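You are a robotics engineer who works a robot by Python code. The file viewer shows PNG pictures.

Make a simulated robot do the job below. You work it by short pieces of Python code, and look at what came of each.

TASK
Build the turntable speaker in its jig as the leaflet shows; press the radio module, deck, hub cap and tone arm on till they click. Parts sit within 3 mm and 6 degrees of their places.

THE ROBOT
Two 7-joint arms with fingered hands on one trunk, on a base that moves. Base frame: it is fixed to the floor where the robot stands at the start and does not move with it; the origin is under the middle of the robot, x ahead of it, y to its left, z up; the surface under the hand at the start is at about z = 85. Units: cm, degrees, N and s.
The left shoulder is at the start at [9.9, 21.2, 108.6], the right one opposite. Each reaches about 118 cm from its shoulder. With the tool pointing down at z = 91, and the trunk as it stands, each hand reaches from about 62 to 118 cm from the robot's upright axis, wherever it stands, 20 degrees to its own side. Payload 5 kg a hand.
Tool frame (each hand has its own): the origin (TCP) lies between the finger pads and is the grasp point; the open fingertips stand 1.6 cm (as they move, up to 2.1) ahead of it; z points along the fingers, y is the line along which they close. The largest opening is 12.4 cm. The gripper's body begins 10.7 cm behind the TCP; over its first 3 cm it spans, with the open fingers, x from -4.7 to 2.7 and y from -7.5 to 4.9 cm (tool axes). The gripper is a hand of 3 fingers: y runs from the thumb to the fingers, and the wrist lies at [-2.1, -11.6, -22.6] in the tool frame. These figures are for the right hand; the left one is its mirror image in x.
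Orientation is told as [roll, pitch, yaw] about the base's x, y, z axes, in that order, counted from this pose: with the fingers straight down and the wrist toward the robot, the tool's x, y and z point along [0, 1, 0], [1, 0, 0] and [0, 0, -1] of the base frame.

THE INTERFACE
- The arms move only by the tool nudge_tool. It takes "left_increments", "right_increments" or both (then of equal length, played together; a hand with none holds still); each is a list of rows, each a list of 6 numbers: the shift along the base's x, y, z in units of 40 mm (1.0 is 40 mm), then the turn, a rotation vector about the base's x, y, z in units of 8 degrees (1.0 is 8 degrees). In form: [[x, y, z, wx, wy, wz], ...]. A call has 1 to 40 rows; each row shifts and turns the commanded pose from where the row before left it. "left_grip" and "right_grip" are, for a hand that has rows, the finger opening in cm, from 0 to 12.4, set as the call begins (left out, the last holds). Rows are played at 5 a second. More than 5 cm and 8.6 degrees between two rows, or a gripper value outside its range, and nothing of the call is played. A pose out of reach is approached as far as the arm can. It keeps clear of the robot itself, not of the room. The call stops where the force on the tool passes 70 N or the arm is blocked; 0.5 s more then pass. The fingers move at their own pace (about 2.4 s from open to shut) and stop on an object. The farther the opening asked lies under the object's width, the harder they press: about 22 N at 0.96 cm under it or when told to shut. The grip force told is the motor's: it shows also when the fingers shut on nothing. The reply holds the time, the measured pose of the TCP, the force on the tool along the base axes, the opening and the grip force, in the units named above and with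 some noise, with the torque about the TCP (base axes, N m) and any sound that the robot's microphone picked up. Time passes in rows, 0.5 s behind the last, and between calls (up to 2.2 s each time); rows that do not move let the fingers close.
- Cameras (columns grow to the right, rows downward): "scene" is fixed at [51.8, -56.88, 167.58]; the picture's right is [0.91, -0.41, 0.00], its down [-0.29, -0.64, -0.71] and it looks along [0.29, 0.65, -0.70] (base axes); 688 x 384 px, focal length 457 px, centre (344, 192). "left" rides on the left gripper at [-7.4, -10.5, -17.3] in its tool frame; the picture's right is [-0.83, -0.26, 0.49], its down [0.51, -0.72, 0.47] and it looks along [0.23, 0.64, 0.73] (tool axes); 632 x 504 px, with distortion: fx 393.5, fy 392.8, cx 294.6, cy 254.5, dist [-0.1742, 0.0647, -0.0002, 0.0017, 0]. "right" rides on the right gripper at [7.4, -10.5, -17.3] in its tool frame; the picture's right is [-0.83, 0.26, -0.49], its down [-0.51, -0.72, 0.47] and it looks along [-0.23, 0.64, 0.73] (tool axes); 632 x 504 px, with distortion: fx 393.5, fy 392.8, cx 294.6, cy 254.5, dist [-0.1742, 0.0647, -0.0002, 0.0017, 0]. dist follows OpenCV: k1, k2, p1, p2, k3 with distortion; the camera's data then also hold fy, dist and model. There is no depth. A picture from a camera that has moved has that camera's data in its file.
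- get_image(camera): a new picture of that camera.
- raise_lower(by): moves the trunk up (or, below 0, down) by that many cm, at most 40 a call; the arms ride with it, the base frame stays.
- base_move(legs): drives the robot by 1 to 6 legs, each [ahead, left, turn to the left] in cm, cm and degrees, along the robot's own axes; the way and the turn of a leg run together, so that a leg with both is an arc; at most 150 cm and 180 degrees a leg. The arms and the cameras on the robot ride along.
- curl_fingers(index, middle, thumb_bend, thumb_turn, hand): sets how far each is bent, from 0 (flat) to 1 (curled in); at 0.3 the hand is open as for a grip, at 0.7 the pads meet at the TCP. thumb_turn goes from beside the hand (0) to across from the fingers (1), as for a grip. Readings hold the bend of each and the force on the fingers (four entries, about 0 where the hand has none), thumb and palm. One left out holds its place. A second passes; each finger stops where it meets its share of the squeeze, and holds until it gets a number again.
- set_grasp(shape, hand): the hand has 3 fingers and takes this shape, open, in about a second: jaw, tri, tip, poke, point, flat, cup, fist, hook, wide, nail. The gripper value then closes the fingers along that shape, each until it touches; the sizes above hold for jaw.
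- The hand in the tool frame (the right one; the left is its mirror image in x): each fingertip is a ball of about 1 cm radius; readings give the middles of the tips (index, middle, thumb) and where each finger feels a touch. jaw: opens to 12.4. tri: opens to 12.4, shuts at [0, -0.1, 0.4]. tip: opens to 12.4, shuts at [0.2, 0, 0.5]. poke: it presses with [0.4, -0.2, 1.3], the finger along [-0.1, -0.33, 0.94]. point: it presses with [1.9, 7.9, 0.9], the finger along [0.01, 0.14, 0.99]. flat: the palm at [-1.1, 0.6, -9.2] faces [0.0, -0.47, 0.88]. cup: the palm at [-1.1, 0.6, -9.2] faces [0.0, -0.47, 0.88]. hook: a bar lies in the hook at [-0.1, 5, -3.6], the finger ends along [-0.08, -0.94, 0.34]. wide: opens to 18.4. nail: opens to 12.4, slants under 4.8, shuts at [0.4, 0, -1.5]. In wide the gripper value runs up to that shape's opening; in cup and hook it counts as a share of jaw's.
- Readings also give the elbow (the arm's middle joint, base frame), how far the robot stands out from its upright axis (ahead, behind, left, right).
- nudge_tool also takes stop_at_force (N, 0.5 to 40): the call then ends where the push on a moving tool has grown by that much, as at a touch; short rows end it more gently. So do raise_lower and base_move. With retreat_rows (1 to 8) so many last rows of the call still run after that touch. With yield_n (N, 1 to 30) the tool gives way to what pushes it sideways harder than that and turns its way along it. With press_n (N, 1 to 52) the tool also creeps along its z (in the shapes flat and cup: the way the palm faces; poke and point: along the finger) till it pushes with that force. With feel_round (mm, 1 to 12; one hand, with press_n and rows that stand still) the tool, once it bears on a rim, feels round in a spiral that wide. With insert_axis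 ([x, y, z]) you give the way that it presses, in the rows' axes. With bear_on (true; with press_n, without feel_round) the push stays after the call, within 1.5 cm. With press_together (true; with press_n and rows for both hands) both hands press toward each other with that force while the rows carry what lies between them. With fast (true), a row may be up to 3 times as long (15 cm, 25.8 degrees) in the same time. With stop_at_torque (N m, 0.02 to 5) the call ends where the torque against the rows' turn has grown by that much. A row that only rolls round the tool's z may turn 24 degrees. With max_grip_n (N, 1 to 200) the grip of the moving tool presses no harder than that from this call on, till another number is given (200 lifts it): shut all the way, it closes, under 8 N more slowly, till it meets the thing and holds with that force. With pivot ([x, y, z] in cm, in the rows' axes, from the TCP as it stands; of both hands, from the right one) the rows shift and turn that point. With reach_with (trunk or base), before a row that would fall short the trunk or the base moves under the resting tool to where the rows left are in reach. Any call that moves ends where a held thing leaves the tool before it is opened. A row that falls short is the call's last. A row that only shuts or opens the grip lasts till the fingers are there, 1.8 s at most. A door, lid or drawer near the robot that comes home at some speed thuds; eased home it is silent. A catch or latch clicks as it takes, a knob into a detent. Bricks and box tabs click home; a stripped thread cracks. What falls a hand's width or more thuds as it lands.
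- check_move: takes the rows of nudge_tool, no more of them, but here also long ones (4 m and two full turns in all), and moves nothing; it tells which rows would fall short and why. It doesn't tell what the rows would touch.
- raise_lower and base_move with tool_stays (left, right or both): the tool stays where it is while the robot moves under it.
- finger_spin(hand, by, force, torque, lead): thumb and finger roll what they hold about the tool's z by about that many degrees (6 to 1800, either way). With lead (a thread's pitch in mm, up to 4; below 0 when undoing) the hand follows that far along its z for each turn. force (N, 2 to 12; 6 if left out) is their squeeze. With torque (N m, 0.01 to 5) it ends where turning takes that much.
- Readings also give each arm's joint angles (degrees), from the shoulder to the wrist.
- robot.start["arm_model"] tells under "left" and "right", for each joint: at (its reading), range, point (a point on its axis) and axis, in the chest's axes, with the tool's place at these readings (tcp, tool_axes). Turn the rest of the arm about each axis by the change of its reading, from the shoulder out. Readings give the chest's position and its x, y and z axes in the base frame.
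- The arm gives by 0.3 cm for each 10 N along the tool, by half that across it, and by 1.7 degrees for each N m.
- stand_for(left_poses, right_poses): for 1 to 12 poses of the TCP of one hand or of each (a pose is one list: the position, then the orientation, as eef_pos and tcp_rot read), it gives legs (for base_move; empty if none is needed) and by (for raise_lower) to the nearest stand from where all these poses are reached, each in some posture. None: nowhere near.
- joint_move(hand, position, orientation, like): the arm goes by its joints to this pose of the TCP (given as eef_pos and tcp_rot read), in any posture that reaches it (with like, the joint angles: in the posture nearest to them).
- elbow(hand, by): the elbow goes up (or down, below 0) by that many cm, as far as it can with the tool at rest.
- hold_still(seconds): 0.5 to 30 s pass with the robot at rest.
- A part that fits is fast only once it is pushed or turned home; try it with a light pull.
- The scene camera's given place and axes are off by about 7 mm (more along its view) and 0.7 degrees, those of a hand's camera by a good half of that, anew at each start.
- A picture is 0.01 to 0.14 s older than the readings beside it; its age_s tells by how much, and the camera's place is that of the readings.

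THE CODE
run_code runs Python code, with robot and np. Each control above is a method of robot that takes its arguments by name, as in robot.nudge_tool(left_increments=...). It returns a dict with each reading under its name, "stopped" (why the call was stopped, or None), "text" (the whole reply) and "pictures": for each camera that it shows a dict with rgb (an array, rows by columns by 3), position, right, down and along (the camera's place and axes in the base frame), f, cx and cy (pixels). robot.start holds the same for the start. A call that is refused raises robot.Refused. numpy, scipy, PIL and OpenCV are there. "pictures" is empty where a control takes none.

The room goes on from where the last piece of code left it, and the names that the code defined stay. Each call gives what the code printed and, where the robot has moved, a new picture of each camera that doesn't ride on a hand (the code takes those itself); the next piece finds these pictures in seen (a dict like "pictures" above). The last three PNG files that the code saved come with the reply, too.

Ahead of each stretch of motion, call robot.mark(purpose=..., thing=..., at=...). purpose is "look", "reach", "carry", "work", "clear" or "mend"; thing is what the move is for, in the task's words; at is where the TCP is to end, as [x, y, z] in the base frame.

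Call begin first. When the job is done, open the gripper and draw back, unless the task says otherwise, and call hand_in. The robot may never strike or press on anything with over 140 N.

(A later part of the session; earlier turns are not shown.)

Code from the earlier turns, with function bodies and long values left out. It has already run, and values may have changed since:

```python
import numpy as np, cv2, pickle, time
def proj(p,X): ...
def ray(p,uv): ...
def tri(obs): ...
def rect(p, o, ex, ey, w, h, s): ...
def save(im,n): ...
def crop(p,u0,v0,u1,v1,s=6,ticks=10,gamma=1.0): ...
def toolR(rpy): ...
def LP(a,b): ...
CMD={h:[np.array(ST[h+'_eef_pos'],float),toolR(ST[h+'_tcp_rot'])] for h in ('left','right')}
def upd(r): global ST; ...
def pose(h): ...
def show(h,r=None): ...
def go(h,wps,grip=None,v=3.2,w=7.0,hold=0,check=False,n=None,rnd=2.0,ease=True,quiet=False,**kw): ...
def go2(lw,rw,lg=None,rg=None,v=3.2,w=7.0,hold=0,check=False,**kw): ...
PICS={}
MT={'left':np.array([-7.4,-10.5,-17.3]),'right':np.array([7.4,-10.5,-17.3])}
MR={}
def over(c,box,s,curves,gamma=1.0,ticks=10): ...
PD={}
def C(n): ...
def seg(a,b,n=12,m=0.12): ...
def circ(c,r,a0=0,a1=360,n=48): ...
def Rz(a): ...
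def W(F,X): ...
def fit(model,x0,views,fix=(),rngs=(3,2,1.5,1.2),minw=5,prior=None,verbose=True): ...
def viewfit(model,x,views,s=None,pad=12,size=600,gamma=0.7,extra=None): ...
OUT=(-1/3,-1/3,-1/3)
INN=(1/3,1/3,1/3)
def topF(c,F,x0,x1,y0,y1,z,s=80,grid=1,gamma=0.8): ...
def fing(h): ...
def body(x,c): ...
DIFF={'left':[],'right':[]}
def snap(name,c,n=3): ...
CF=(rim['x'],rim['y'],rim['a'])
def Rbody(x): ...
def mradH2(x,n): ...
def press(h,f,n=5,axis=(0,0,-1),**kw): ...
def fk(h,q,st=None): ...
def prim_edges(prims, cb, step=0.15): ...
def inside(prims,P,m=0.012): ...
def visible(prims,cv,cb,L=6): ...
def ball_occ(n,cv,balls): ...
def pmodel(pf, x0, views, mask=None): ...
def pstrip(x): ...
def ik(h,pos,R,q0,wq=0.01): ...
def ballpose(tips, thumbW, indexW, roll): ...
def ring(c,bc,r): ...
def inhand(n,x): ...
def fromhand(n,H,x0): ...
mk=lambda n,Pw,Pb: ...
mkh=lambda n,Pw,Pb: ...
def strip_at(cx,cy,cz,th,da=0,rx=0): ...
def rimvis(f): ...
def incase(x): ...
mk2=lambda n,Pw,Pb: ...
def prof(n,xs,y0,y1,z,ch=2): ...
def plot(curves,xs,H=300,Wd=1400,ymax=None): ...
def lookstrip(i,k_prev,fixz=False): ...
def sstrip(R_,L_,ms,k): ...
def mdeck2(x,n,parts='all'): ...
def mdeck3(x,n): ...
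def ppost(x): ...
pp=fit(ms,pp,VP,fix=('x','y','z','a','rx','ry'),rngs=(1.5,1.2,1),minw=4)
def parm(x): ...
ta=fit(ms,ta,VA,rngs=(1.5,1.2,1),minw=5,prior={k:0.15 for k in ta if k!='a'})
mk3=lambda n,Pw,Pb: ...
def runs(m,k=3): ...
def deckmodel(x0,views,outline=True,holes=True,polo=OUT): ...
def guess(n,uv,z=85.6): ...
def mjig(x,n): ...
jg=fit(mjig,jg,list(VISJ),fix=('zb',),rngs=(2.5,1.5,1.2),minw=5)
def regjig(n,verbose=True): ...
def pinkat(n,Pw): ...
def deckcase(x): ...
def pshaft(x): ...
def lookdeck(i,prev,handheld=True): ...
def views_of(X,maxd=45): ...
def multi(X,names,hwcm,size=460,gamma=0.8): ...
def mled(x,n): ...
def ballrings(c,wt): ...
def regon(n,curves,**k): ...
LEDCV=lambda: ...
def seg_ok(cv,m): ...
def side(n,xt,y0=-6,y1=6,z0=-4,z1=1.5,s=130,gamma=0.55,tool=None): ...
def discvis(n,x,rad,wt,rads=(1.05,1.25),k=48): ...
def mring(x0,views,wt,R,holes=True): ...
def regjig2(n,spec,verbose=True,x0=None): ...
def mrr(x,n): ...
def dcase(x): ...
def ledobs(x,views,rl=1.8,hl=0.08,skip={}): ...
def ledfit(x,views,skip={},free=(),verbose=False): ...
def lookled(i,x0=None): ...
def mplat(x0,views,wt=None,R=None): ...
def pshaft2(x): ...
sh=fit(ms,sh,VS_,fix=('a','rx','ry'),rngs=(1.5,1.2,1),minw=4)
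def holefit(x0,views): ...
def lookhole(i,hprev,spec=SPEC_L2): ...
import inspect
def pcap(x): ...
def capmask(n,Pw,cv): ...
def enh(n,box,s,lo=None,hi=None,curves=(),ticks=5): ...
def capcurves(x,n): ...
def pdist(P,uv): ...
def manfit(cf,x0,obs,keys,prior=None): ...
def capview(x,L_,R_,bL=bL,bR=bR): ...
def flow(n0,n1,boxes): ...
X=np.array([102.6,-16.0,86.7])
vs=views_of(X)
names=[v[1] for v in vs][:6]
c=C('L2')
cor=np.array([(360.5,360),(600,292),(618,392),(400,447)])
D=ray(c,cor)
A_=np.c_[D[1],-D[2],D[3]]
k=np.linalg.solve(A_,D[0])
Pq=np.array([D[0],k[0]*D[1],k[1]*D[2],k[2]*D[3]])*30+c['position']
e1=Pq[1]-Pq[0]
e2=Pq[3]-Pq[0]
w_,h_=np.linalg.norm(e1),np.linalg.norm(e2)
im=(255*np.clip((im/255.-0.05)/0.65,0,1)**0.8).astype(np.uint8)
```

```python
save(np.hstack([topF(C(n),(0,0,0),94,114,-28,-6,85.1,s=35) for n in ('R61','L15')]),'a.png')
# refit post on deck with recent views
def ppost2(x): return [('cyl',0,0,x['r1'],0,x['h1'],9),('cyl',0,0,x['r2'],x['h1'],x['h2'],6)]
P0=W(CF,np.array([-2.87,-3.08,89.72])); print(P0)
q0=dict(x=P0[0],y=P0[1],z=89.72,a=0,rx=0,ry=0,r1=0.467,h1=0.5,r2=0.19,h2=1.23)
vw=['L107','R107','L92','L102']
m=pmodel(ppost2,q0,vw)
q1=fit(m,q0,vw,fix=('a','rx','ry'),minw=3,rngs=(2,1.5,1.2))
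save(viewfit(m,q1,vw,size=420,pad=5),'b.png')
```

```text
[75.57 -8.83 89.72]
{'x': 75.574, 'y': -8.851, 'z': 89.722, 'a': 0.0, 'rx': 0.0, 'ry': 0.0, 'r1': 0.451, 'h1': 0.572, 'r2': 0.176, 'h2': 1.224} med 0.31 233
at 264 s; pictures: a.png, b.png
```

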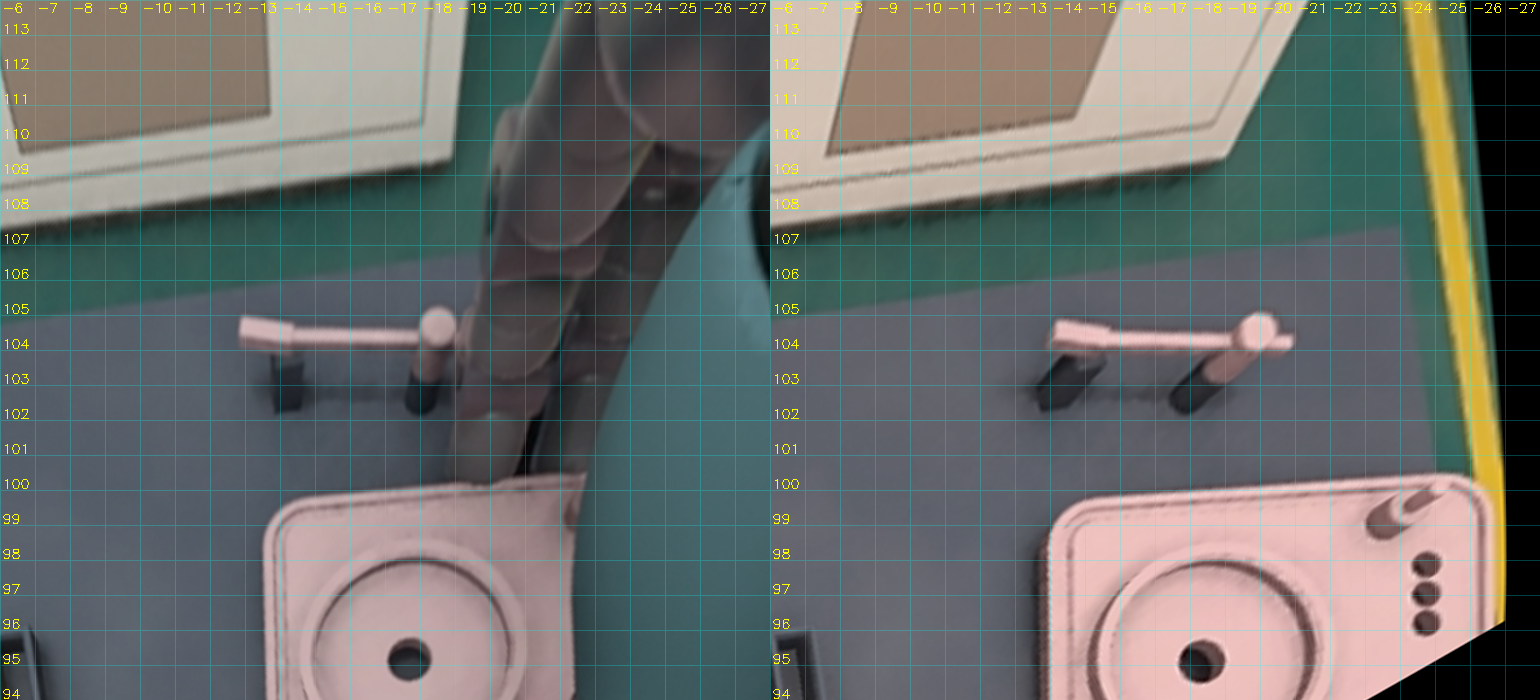

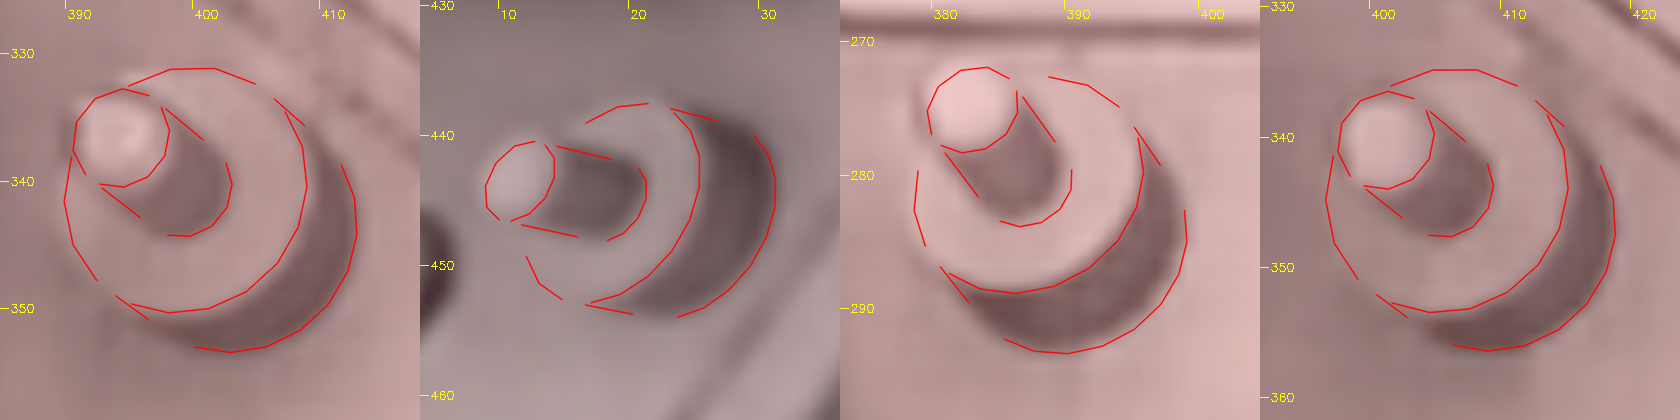

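```python
post=np.array([75.574,-8.851,90.6])
for p,r in [((90,6,91.5),(0,0,-78)),((88,5,91.5),(0,0,-75)),((88,4,91),(0,0,-80)),((88,5,91),(0,0,-70))]:
    Rt=toolR(r); cpos=np.array(p)+Rt@MT['left']; c=dict(C('L107')); c['position']=cpos; c['right'],c['down'],c['along']=MR['left']@Rt.T
    d=cpos-post; print(p,r,cpos.round(1),'d',np.linalg.norm(d).round(1),'az',np.degrees(np.arctan2(d[1],d[0])).round(0),'el',np.degrees(np.arcsin(d[2]/np.linalg.norm(d))).round(0),proj(c,np.array([post,[102.5,-17.8,87],[102.7,-12.8,87]])).round(0).tolist())
go('right',[((102.5,-18.2,88.5),(0,0,-1.6)),((102.5,-18.2,86.3),None),((102.5,-18.2,93),None),((75.6,-9.2,93),None),((75.6,-9.2,90.5),None)],check=True,v=8,w=10)
go('left',[(CMD['left'][0]+[0,0,2.5],None),((88,5,91.5),(0,0,-75))],check=True)
print(DIFF['right'][-3:] if DIFF.get('right') else None, pose('right')[0]-CMD['right'][0])
```

```text
(90, 6, 91.5) (0, 0, -78) [ 80.6  14.7 108.8] d 30.2 az 78.0 el 37.0 [[461.0, 74.0], [195.0, 177.0], [190.0, 212.0]]
(88, 5, 91.5) (0, 0, -75) [ 78.1  13.2 108.8] d 28.7 az 83.0 el 39.0 [[451.0, 96.0], [190.0, 182.0], [182.0, 217.0]]
(88, 4, 91) (0, 0, -80) [ 78.9  13.1 108.3] d 28.4 az 81.0 el 39.0 [[432.0, 97.0], [171.0, 201.0], [166.0, 238.0]]
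(88, 5, 91) (0, 0, -70) [ 77.5  12.3 108.3] d 27.7 az 85.0 el 40.0 [[472.0, 93.0], [202.0, 165.0], [192.0, 200.0]]
right hand would fall short: row 9, 10, 11 (row 9: the arm would meet the other arm; short by 5.3 cm and 0.0 degrees; the last pose is in reach with the trunk moved by -5.0 cm; with reach_with the robot looks for a place from which the rows are in reach)
right fingertips at the last pose, as now bent (base frame): [[79.0, -8.6, 90.0], [78.9, -11.0, 90.0], [72.0, -9.2, 90.1]]
every row is in reach
left fingertips at the last pose, as now bent (base frame): [[88.1, 3.0, 92.8], [89.2, 5.8, 97.1], [87.2, 7.0, 93.0]]
[array([-0.15,  0.03,  0.15]), array([-0.04,  0.1 ,  0.09]), array([-0.07,  0.11,  0.01])] [-0.09 -0.05  0.13]
at 264 s; pictures: scene
```

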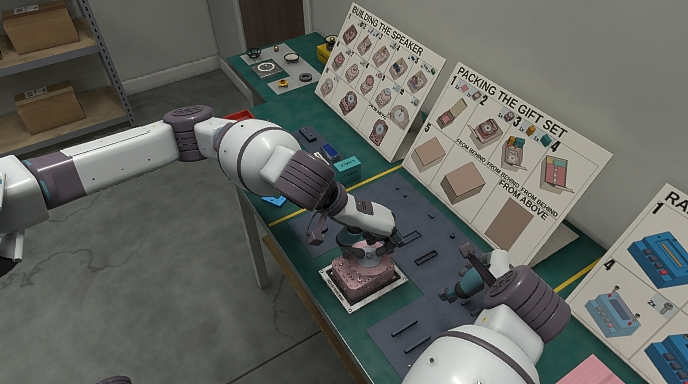

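```python
p,r=(90.5,5,89.3),(0,0,-60)
Rt=toolR(r); cpos=np.array(p)+Rt@MT['left']; c=dict(C('L107')); c['position']=cpos; c['right'],c['down'],c['along']=MR['left']@Rt.T
print(cpos,proj(c,np.array([post,[102.5,-17.8,87],[102.7,-12.8,87]])).round(0).tolist())
RA_=toolR((0,0,-1.6)); pa=np.array([102.54,-17.83,0])-RA_@np.array([0.38,-0.05,0]); pa[2]=87.9; print(pa)
robot.mark(purpose='reach',thing='tone arm',at=[float(pa[0]),float(pa[1]),86.3])
upd(robot.set_grasp(shape='nail',hand='right')); show('right'); fing('right')
l0=CMD['left'][0]; Rl=CMD['left'][1]
lw=[(l0+[0,0,2.6],None),((84.5,0.0,94.0),(0,0,-35)),((89.5,4.2,91.5),(0,0,-56)),(p,r)]
rw=[((97.5,-18.6,93.3),(8,2,4)),(pa+[-0.5,0,2.2],RA_),(pa,None)]
go2(lw,rw,rg=1.7,v=2.2,hold=1); fing('right')
snap('L108','left',6); snap('R108','right',6)
save(PICS['L108']['rgb'],'a.png'); save(PICS['R108']['rgb'],'b.png')
```

```text
[ 78.84  10.39 106.6 ] [[569.0, 70.0], [244.0, 120.0], [229.0, 157.0]]
[102.58 -18.21  87.9 ]
t 265.2 right pos [90.58, -19.54, 93.97] rot [33.1, 8.1, 20.0] F [-0.2, -0.8, -0.1] T [0.01, 0.0, 0.0] w 11.26 g 0.0 stop None
   tips [[0.07, 6.96, 0.28], [-1.26, -0.35, -5.49], [-0.03, -7.03, 0.29]] ff [0.0, 0.0, 0.0, 0.0, 0.0, 0.0] world [[96.96, -16.99, 92.79], [92.16, -23.28, 97.89], [83.96, -21.81, 94.7]]
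t 268.2 left pos [90.57, 5.08, 89.25] rot [-0.2, -0.1, -59.9] F [-0.5, -0.2, -0.8] T [0.02, 0.02, -0.02] w 1.95 g 0.0 stop None
    left joints allow a turn about the tool's z of: [80.0, -190.0] | right joints allow a turn about the tool's z of: [90.0, -20.0]
t 268.2 right pos [102.63, -18.32, 87.87] rot [0.0, 0.1, -1.6] F [0.1, 0.4, 0.3] T [0.0, -0.01, 0.03] w 1.75 g 0.0 stop None
    left joints allow a turn about the tool's z of: [80.0, -190.0] | right joints allow a turn about the tool's z of: [90.0, -20.0]
   tips [[0.45, 1.73, -1.5], [-1.26, -0.4, -5.67], [0.23, -1.91, -1.76]] ff [0.0, 0.0, 0.0, 0.1, 0.1, 0.1] world [[104.37, -17.92, 89.37], [102.2, -19.57, 93.54], [100.73, -18.04, 89.63]]
at 268 s; pictures: scene, a.png, b.png
```

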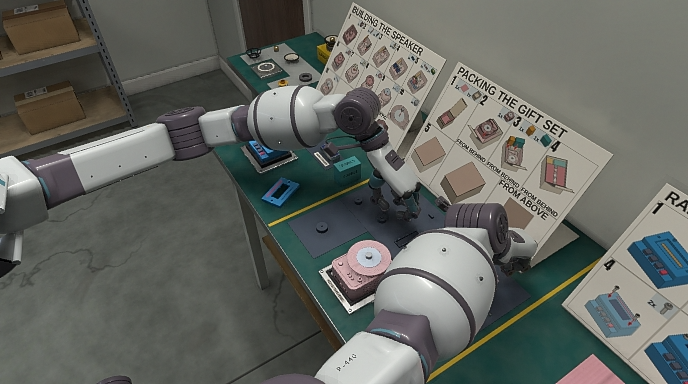

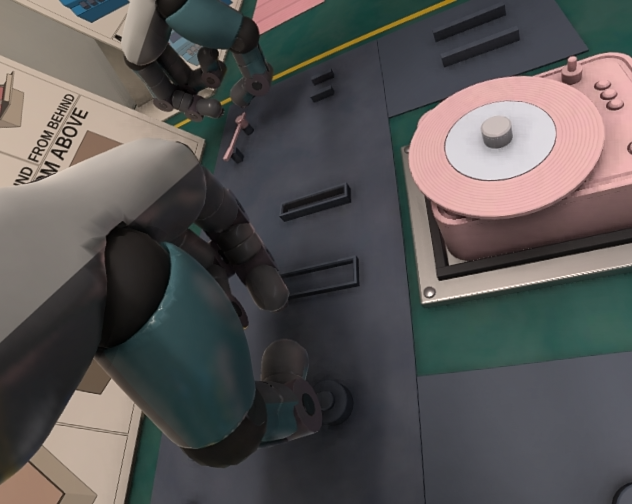

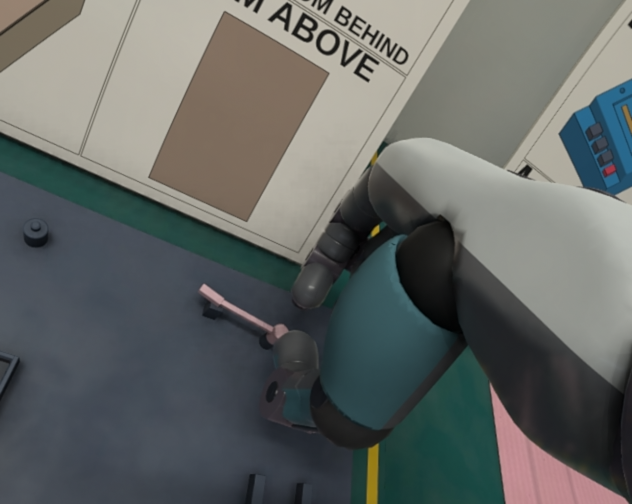

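```python
SPEC_L4=([(1,1)],[(0,0.3,0.97),(1,0.03,0.9)],[(1,0.1,0.9)])
regjig2('L108',SPEC_L4,x0=np.zeros(6))
save(np.hstack([crop(PICS['R108'],190,275,320,365,8,gamma=0.7),crop(PICS['L108'],190,80,270,170,8,gamma=0.7)]),'a.png')
cv=[i[0] for i in mjig(jg,'L108')]
save(over(C('L108'),np.array([390,40,632,320]),4,[(k,(255,0,0)) for k in cv]+[(k,(0,255,255)) for k in [circ((75.574,-8.851,90.29),0.46),circ((75.574,-8.851,90.95),0.19),circ((sh['x'],sh['y'],91.32),0.69),circ((sh['x'],sh['y'],90.56),4.57,n=90)]]),'b.png')
```

```text
reg L108 [-0.03  0.03 -0.03  0.01  0.02  0.02] n 57 med 0.26 tool-cmd [ 0.    0.06 -0.05]
at 268 s; pictures: a.png, b.png
```

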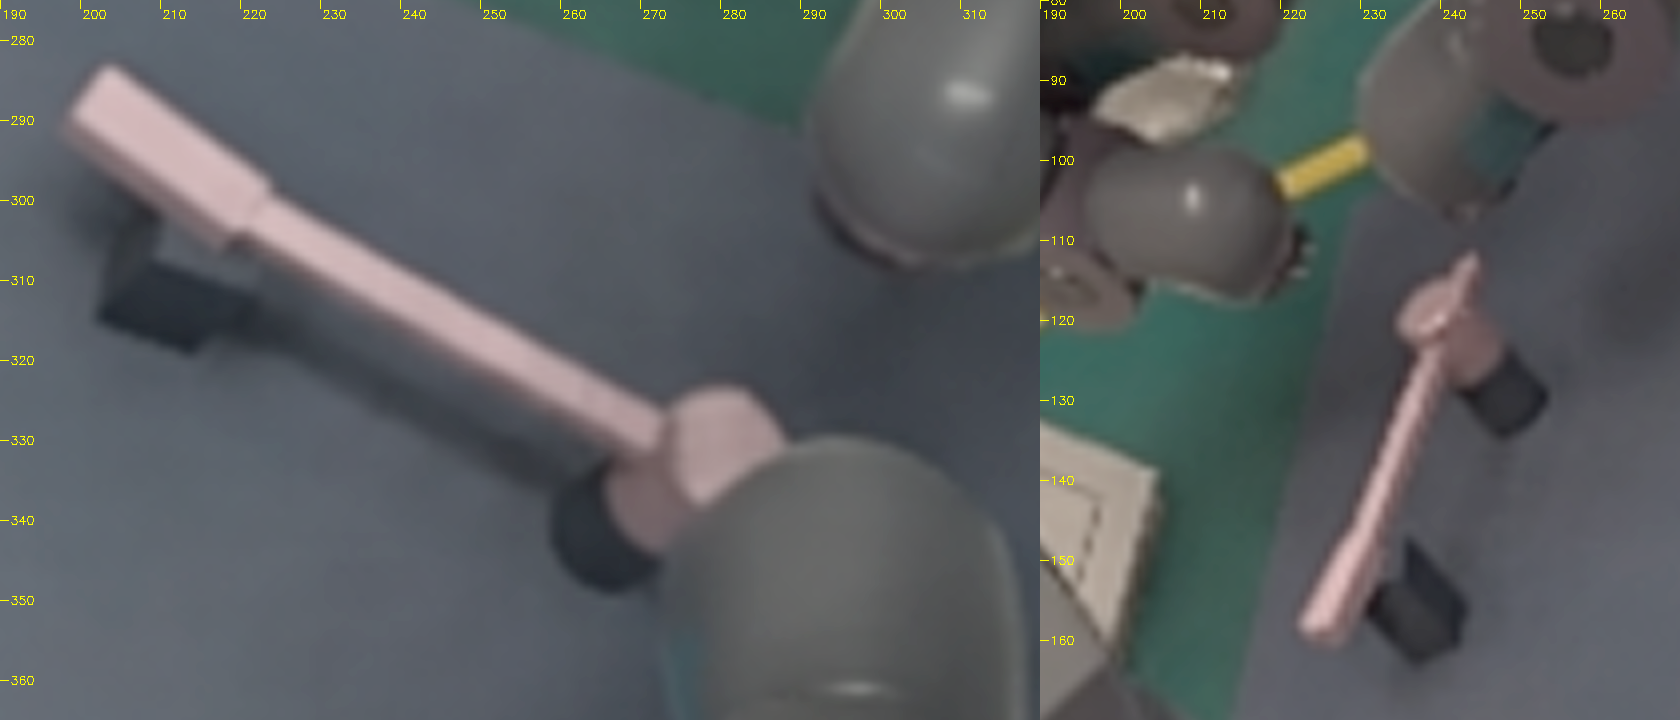

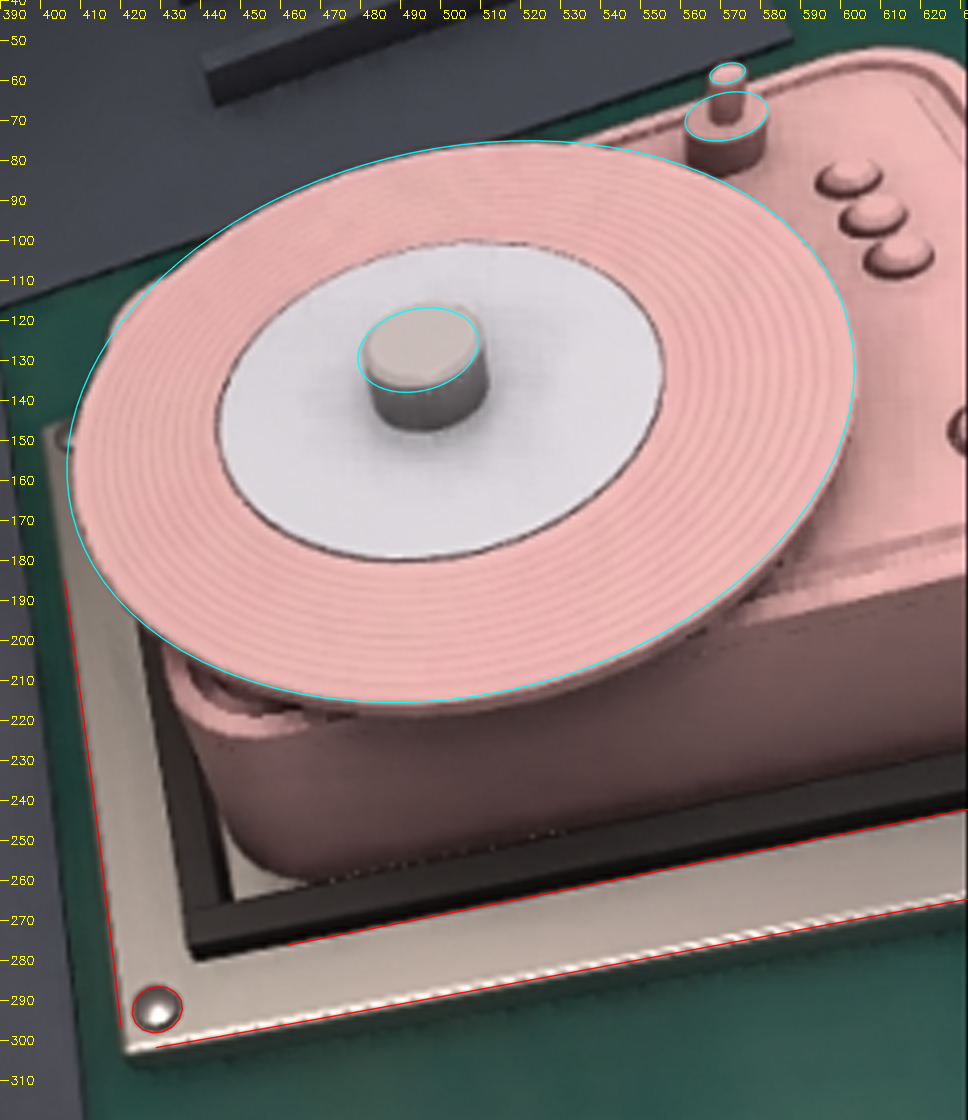

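```python
def boxsil(cen,R,half,cb,step=0.14):
    # silhouette edges of an oriented box, in body frame
    out=[]; c=R.T@(cb-cen)
    for ax in range(3):
        o=[i for i in range(3) if i!=ax]
        for s0 in (-1,1):
            for s1 in (-1,1):
                f0=s0*c[o[0]]>half[o[0]]; f1=s1*c[o[1]]>half[o[1]]
                a=np.zeros(3); a[o[0]]=s0*half[o[0]]; a[o[1]]=s1*half[o[1]]; b=a.copy(); a[ax]=-half[ax]; b[ax]=half[ax]
                out.append((ax,f0!=f1,cen+R@a,cen+R@b))
    return out
def armparts(x):
    rod=(np.array([(x['l1']+0.5)/2,0,-x['z1']]),np.eye(3),np.array([(x['l1']-0.5)/2,x['w'],x['t']]))
    tail=(np.array([-(x['l0']+0.5)/2,0,-x['z1']]),np.eye(3),np.array([(x['l0']-0.5)/2,x['w'],x['t']]))
    head=(np.array([x['hx'],x['hy'],-x['z2']]),Rz(x['ha']),np.array([x['hl'],x['hw'],x['ht']]))
    return rod,tail,head
def armcurves(x,cb,sel=None):
    cv=[];fl=[]
    for (cen,R,half),N in zip(armparts(x),(20,5,9)):
        for ax,sil,a,b in boxsil(cen,R,half,cb):
            cv.append(seg(a,b,N if ax==0 else 3,0.08 if ax==0 else 0.25)); fl.append(sil and (ax==0 or N==9))
    for c in prim_edges([('cyl',0,0,x['r1'],-x['h1'],0,9),('cyl',0,0,x['r2'],-x['h2'],-x['h1'],9)],cb): cv.append(c)
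    fl+=[True,False,False,False,False, False,False,True,True,True]
    return cv,fl
def armmodel(x0,views,mask=None):
    CP={n:C(n)['position'] for n in views}; V={}
    cb=lambda x,n:Rbody(x).T@(CP[n]-[x['x'],x['y'],x['z']])
    for n in views:
        cv,fl=armcurves(x0,cb(x0,n)); V[n]=[]
        pr=[('cyl',0,0,x0['r1'],-x0['h1'],0,9),('cyl',0,0,x0['r2'],-x0['h2'],-x0['h1'],9),('box',0.5,x0['l1'],-x0['w']-0.03,x0['w']+0.03,-x0['z1']-x0['t'],-x0['z1']+x0['t'],3,3)]
        for j,(c,f) in enumerate(zip(cv,fl)):
            if not f: V[n].append([]); continue
            v=visible(pr[:2] if j<36 else pr,c,cb(x0,n)); uv=proj(C(n),body(x0,c)); v&=(uv[:,1]>3)&(uv[:,0]>3)&(uv[:,0]<628)
            if mask: v&=mask(n,body(x0,c),c)
            V[n].append(runs(v))
    def model(x,n):
        return [body(x,c[g]) for c,gs in zip(armcurves(x,cb(x,n))[0],V[n]) for g in gs]
    return model
def rmask(n,Pw,cv):
    Rn='R'+n[1:]
    if Rn not in PICS or int(n[1:])<108: 
        if n=='R61': return proj(C(n),Pw)[:,0]<303
        return np.ones(len(Pw),bool)
    t,Rt=C(Rn)['tool']; w=t+np.array(PICS[Rn]['st']['right_fingertips'])@Rt.T
    return ~ball_occ(n,Pw,[(w[0],1.05),(w[2],1.25),(w[2]+Rt@[0,-1,-0.2],1.25),(w[0]+Rt@[0,0.9,-0.2],1.05)])
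a0=dict(x=102.54,y=-17.83,z=87.1,a=88.4,rx=0,ry=0,r1=0.48,h1=0.15,r2=0.44,h2=1.05,l1=3.55,l0=1.3,w=0.13,t=0.12,z1=0.3,hx=4.3,hy=-0.07,z2=0.33,ha=-8,hl=0.78,hw=0.22,ht=0.16)
vw=['R108','L108','R61','L15','R67','L16']
for it in range(2):
    m=armmodel(a0,vw,rmask); a0=fit(m,a0,vw,fix=('rx','ry'),minw=4,rngs=(2.5,2,1.5,1.2),prior={k:0.3 for k in ('h1','r1','r2','w','t','ht','hw','l1','l0')}|{'ha':20,'a':20})
save(np.vstack([viewfit(m,a0,vw[:3],size=560,pad=6),viewfit(m,a0,vw[3:],size=560,pad=6)]),'a.png')
```

```text
{'x': 102.678, 'y': -17.939, 'z': 87.03, 'a': 89.091, 'rx': 0.0, 'ry': 0.0, 'r1': 0.426, 'h1': 0.15, 'r2': 0.479, 'h2': 1.014, 'l1': 3.549, 'l0': 1.3, 'w': 0.164, 't': -0.005, 'z1': 0.307, 'hx': 4.423, 'hy': -0.086, 'z2': 0.27, 'ha': -7.741, 'hl': 0.66, 'hw': 0.226, 'ht': 0.021} med 0.19 496
{'x': 102.68, 'y': -17.939, 'z': 87.034, 'a': 89.109, 'rx': 0.0, 'ry': 0.0, 'r1': 0.425, 'h1': 0.151, 'r2': 0.483, 'h2': 1.016, 'l1': 3.548, 'l0': 1.3, 'w': 0.164, 't': -0.006, 'z1': 0.312, 'hx': 4.426, 'hy': -0.083, 'z2': 0.27, 'ha': -7.813, 'hl': 0.658, 'hw': 0.226, 'ht': 0.021} med 0.19 506
at 268 s; pictures: a.png
```

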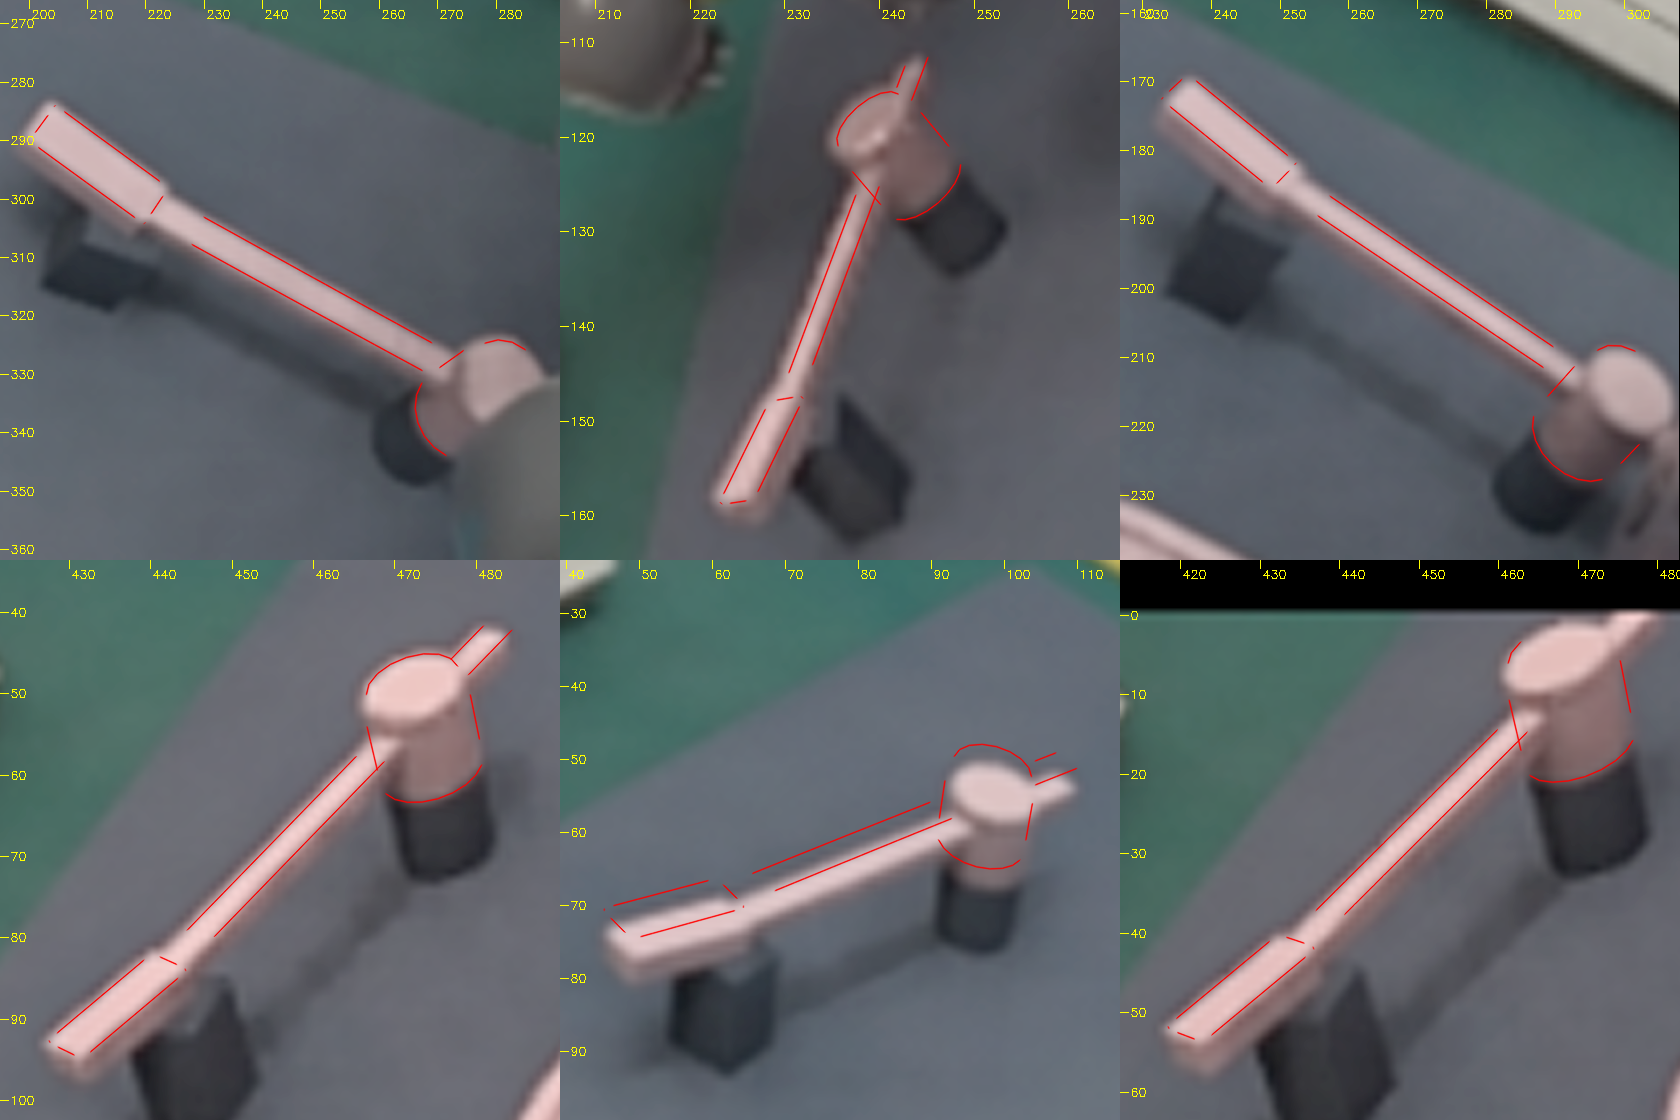

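```python
def armtop(x,cb):
    a=np.degrees(np.arctan2(cb[1],cb[0])); o=[]
    o.append((circ((0,0,0),x['r1'],a+95,a+265,12),'top')); o.append((circ((0,0,0),x['r1'],a-85,a+85,12),'top'))
    o.append((circ((0,0,-x['h2']),x['r2'],a-70,a+70,10),'bot'))
    for s in (-90,90):
        q=x['r2']*np.array([np.cos(np.radians(a+s)),np.sin(np.radians(a+s))]); o.append((seg((*q,-x['h2']),(*q,-0.3),4,0.1),'side'))
    w,z=x['w'],-x['z1']
    o.append((seg((0.75,-w,z),(3.45,-w,z),18,0),'top')); o.append((seg((3.45,w,z),(0.75,w,z),18,0),'top'))
    H=lambda u,v:np.array([x['hx'],x['hy'],-x['z2']])+Rz(x['ha'])@[u*x['hl'],v*x['hw'],0]
    o.append((seg(H(-1,-1),H(1,-1),9,0.1),'top')); o.append((seg(H(1,-1),H(1,1),4,0.25),'top')); o.append((seg(H(1,1),H(-1,1),9,0.1),'top'))
    return o
def armmodel2(x0,views,mask=None):
    CP={n:C(n)['position'] for n in views}; V={}
    cb=lambda x,n:Rbody(x).T@(CP[n]-[x['x'],x['y'],x['z']])
    for n in views:
        V[n]=[]; c0=cb(x0,n)
        pr=[('cyl',0,0,x0['r2']-0.02,-x0['h2'],0,9),('box',0.5,5.0,-x0['w']-0.06,x0['w']+0.06,-x0['z1']-0.3,-x0['z1']+0.03,3,3)]
        for j,(c,k) in enumerate(armtop(x0,c0)):
            v=visible(pr[:1] if j>4 else pr[1:],c,c0) if j>1 else np.ones(len(c),bool)
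            if j<2: v&=~((np.abs(c[:,1])<0.2))
            uv=proj(C(n),body(x0,c)); v&=(uv[:,1]>3)&(uv[:,0]>3)&(uv[:,0]<628)
            if mask: v&=mask(n,body(x0,c),c)
            V[n].append(runs(v))
    def model(x,n):
        return [((body(x,c[g]),INN_) if k=='top' else body(x,c[g])) for (c,k),gs in zip(armtop(x,cb(x,n)),V[n]) for g in gs]
    return model
print(INN,OUT)
INN_=None
a1=dict(x=102.66,y=-17.93,z=87.05,a=89,rx=0,ry=0,r1=0.45,r2=0.47,h2=1.02,w=0.14,z1=0.28,hx=4.35,hy=-0.08,z2=0.26,ha=-8,hl=0.72,hw=0.22)
vw=['R108','L108','R61','L15','L16']
for it in range(2):
    m=armmodel2(a1,vw,rmask); a1=fit(m,a1,vw,fix=('rx','ry'),minw=4,rngs=(2,1.5,1.2),prior={k:0.3 for k in ('r1','r2','w','hw')}|{'ha':20,'a':20})
save(np.vstack([viewfit(m,a1,vw[:3],size=560,pad=6),viewfit(m,a1,vw[2:],size=560,pad=6)]),'a.png')
print(inhand('R108',a1)); print(C('R108')['tool'][0],CMD['right'][0])
for vw in (['R108','L108'],['R108']):
    m=armmodel2(a1,vw,rmask); fx=[k for k in a1 if k not in (('x','y','z','a') if len(vw)>1 else ('x','y','a'))]
    a2=fit(m,a1,vw,fix=fx,minw=4,rngs=(2,1.5,1.2),verbose=False); print([round(float(a2[k]),3) for k in 'xyza'],inhand('R108',a2)[0])
```

```text
(0.3333333333333333, 0.3333333333333333, 0.3333333333333333) (-0.3333333333333333, -0.3333333333333333, -0.3333333333333333)
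{'x': 102.684, 'y': -17.999, 'z': 86.965, 'a': 89.098, 'rx': 0.0, 'ry': 0.0, 'r1': 0.482, 'r2': 0.43, 'h2': 1.024, 'w': 0.163, 'z1': 0.253, 'hx': 3.222, 'hy': 0.079, 'z2': 0.178, 'ha': -6.771, 'hl': 2.001, 'hw': 0.242} med 0.17 409
{'x': 102.685, 'y': -18.005, 'z': 86.963, 'a': 89.107, 'rx': 0.0, 'ry': 0.0, 'r1': 0.483, 'r2': 0.423, 'h2': 1.03, 'w': 0.162, 'z1': 0.251, 'hx': 3.282, 'hy': 0.014, 'z2': 0.163, 'ha': -0.588, 'hl': 1.947, 'hw': 0.175} med 0.18 389
(array([0.25, 0.09, 0.94]), array([[ 1.  , -0.01, -0.  ],
       [-0.01, -1.  , -0.  ],
       [ 0.  ,  0.  , -1.  ]]))
[102.59 -18.25  87.9 ] [102.58 -18.21  87.9 ]
[102.6, -17.872, 87.098, 89.008] [0.38 0.   0.81]
[102.682, -17.99, 86.963, 89.163] [0.26 0.09 0.94]
at 268 s; pictures: a.png
```

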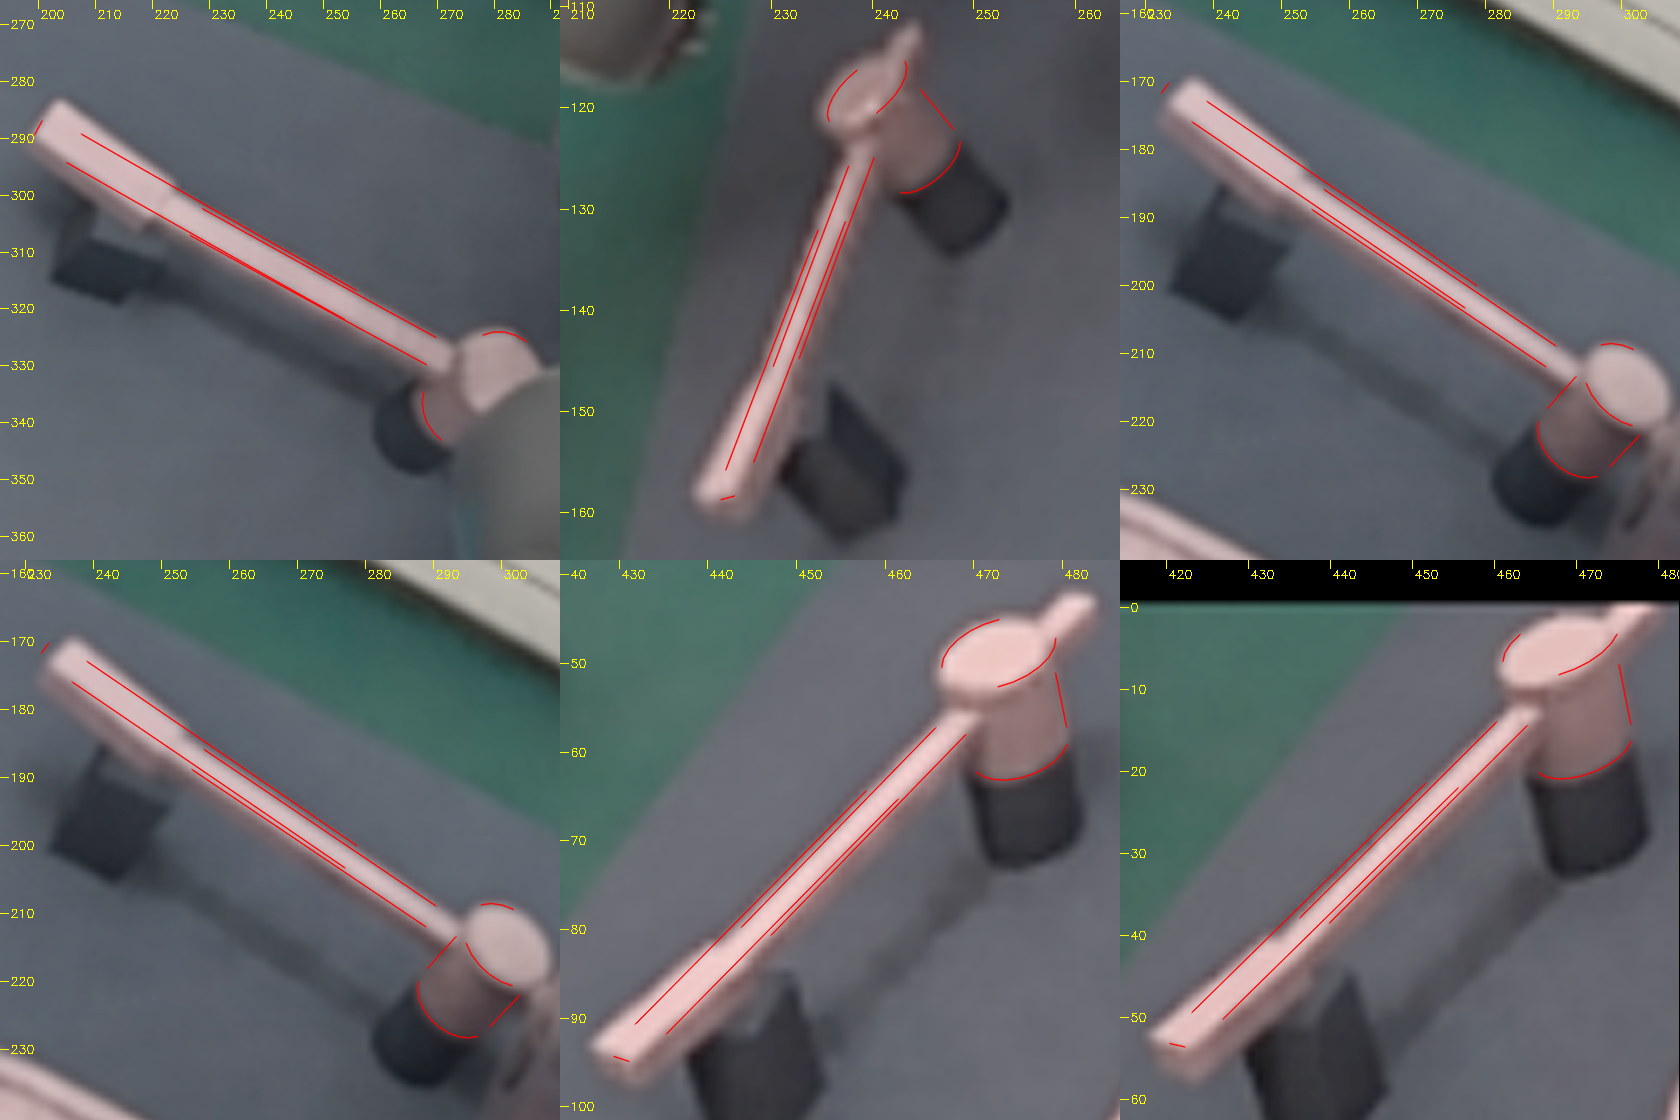

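```python
a1.update(hx=4.36,hy=-0.08,z2=0.24,ha=-8,hl=0.76,hw=0.23,x=102.64,y=-17.93,z=87.03,r1=0.48,r2=0.45,h2=1.02,w=0.155,z1=0.25)
vw=['R108','L108','R61','L15','L16']
m=armmodel2(a1,vw,rmask); a1=fit(m,a1,vw,fix=('rx','ry','hl','r2','z1','w'),minw=4,rngs=(2,1.5,1.2),prior={k:0.3 for k in ('r1','r2','w','hw','hx')}|{'ha':20,'a':20})
Rt=CMD['right'][1]
go('right',[(CMD['right'][0]+Rt@[0,0.09,0]+[0,0,-1.66],None)],v=0.45,stop_at_force=3.0,hold=1); fing('right')
snap('L109','left',6); snap('R109','right',6); regjig2('L109',SPEC_L4,x0=PD['L108'])
POSE=('x','y','z','a','rx','ry')
def armfit(x,vw,keys=POSE,rngs=(2.5,1.8,1.2),prior=None):
    for it in range(2):
        m=armmodel2(x,vw,rmask); x=fit(m,x,vw,fix=[k for k in x if k not in keys],minw=4,rngs=rngs,verbose=False,prior=prior or {'a':30,'rx':10,'ry':30})
    print({k:round(float(x[k]),3) for k in POSE}); return x,m
a109,m=armfit(a1,['R109','L109'],keys='xyza'); print(inhand('R109',a109)[0])
save(viewfit(m,a109,['R109','L109'],size=760,pad=16),'a.png')
```

```text
{'x': 102.682, 'y': -17.982, 'z': 86.964, 'a': 89.057, 'rx': 0.0, 'ry': 0.0, 'r1': 0.481, 'r2': 0.45, 'h2': 0.999, 'w': 0.155, 'z1': 0.25, 'hx': 4.436, 'hy': -0.056, 'z2': 0.181, 'ha': -7.623, 'hl': 0.76, 'hw': 0.243} med 0.18 413
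t 269.8 right pos [102.47, -18.27, 86.35] rot [0.0, 0.1, -1.6] F [-0.2, 0.1, 0.7] T [0.0, 0.0, -0.04] w 1.71 g 0.0 stop None
    right joints allow a turn about the tool's z of: [90.0, -20.0]
   tips [[0.46, 1.92, -1.5], [-1.26, -0.4, -5.67], [0.27, -1.9, -1.65]] ff [0.0, 0.0, 0.0, 0.0, 0.1, 0.0] world [[104.4, -17.86, 87.85], [102.04, -19.52, 92.02], [100.58, -17.95, 88.0]]
reg L109 [-0.01  0.02 -0.02  0.    0.03  0.05] n 57 med 0.28 tool-cmd [ 0.01  0.05 -0.04]
{'x': 102.733, 'y': -17.947, 'z': 86.972, 'a': 88.943, 'rx': 0.0, 'ry': 0.0}
[ 0.29  0.13 -0.69]
at 270 s; pictures: scene, a.png
```

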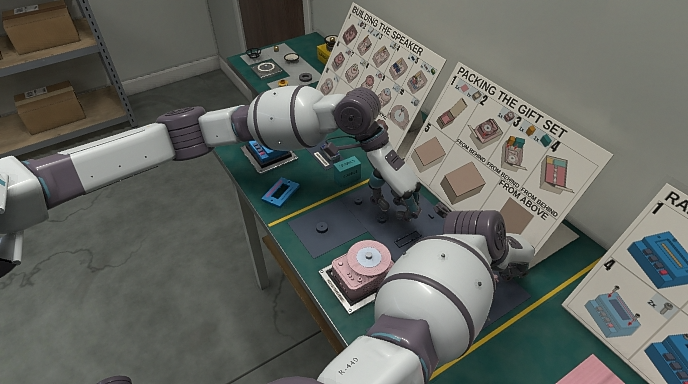

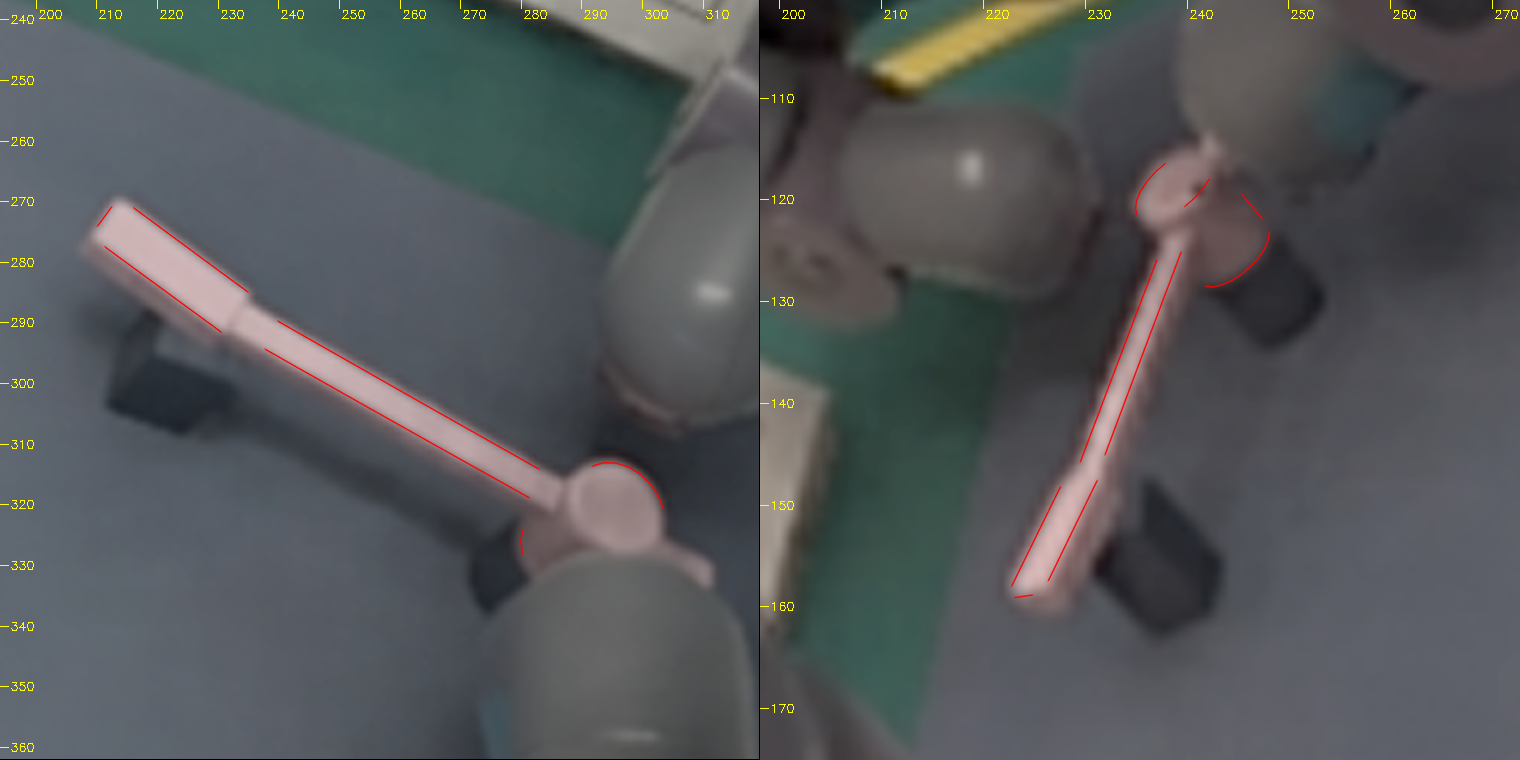

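```python
def sphsil(n,c,r):
    o=C(n)['position']; d=c-o; L=np.linalg.norm(d); d/=L; e1=np.cross(d,[0,0,1]); e1/=np.linalg.norm(e1); e2=np.cross(d,e1); a=np.linspace(0,2*np.pi,60)
    return c-d*r*r/L+r*np.sqrt(1-r*r/L/L)*(np.outer(np.cos(a),e1)+np.outer(np.sin(a),e2))
t,Rt=C('R109')['tool']; print(t)
tp=(np.array(PICS['R109']['st']['right_fingertips'])+np.array(PICS['R108']['st']['right_fingertips']))/2; w=t+tp@Rt.T
ims=[]
for n,b in (('R109',(265,265,335,370)),('L109',(205,85,275,135))):
    im=over(C(n),np.array(b),10,[(sphsil(n,w[0],0.93),(0,255,0)),(sphsil(n,w[2],1.1),(0,255,0)),(circ((a109['x'],a109['y'],a109['z']),0.48),(255,0,0))],gamma=0.6); o=np.zeros((1050,700,3),np.uint8); o[:im.shape[0]]=im; ims.append(o)
save(np.hstack(ims),'a.png')
```

```text
[102.59 -18.24  86.28]
at 270 s; pictures: a.png
```

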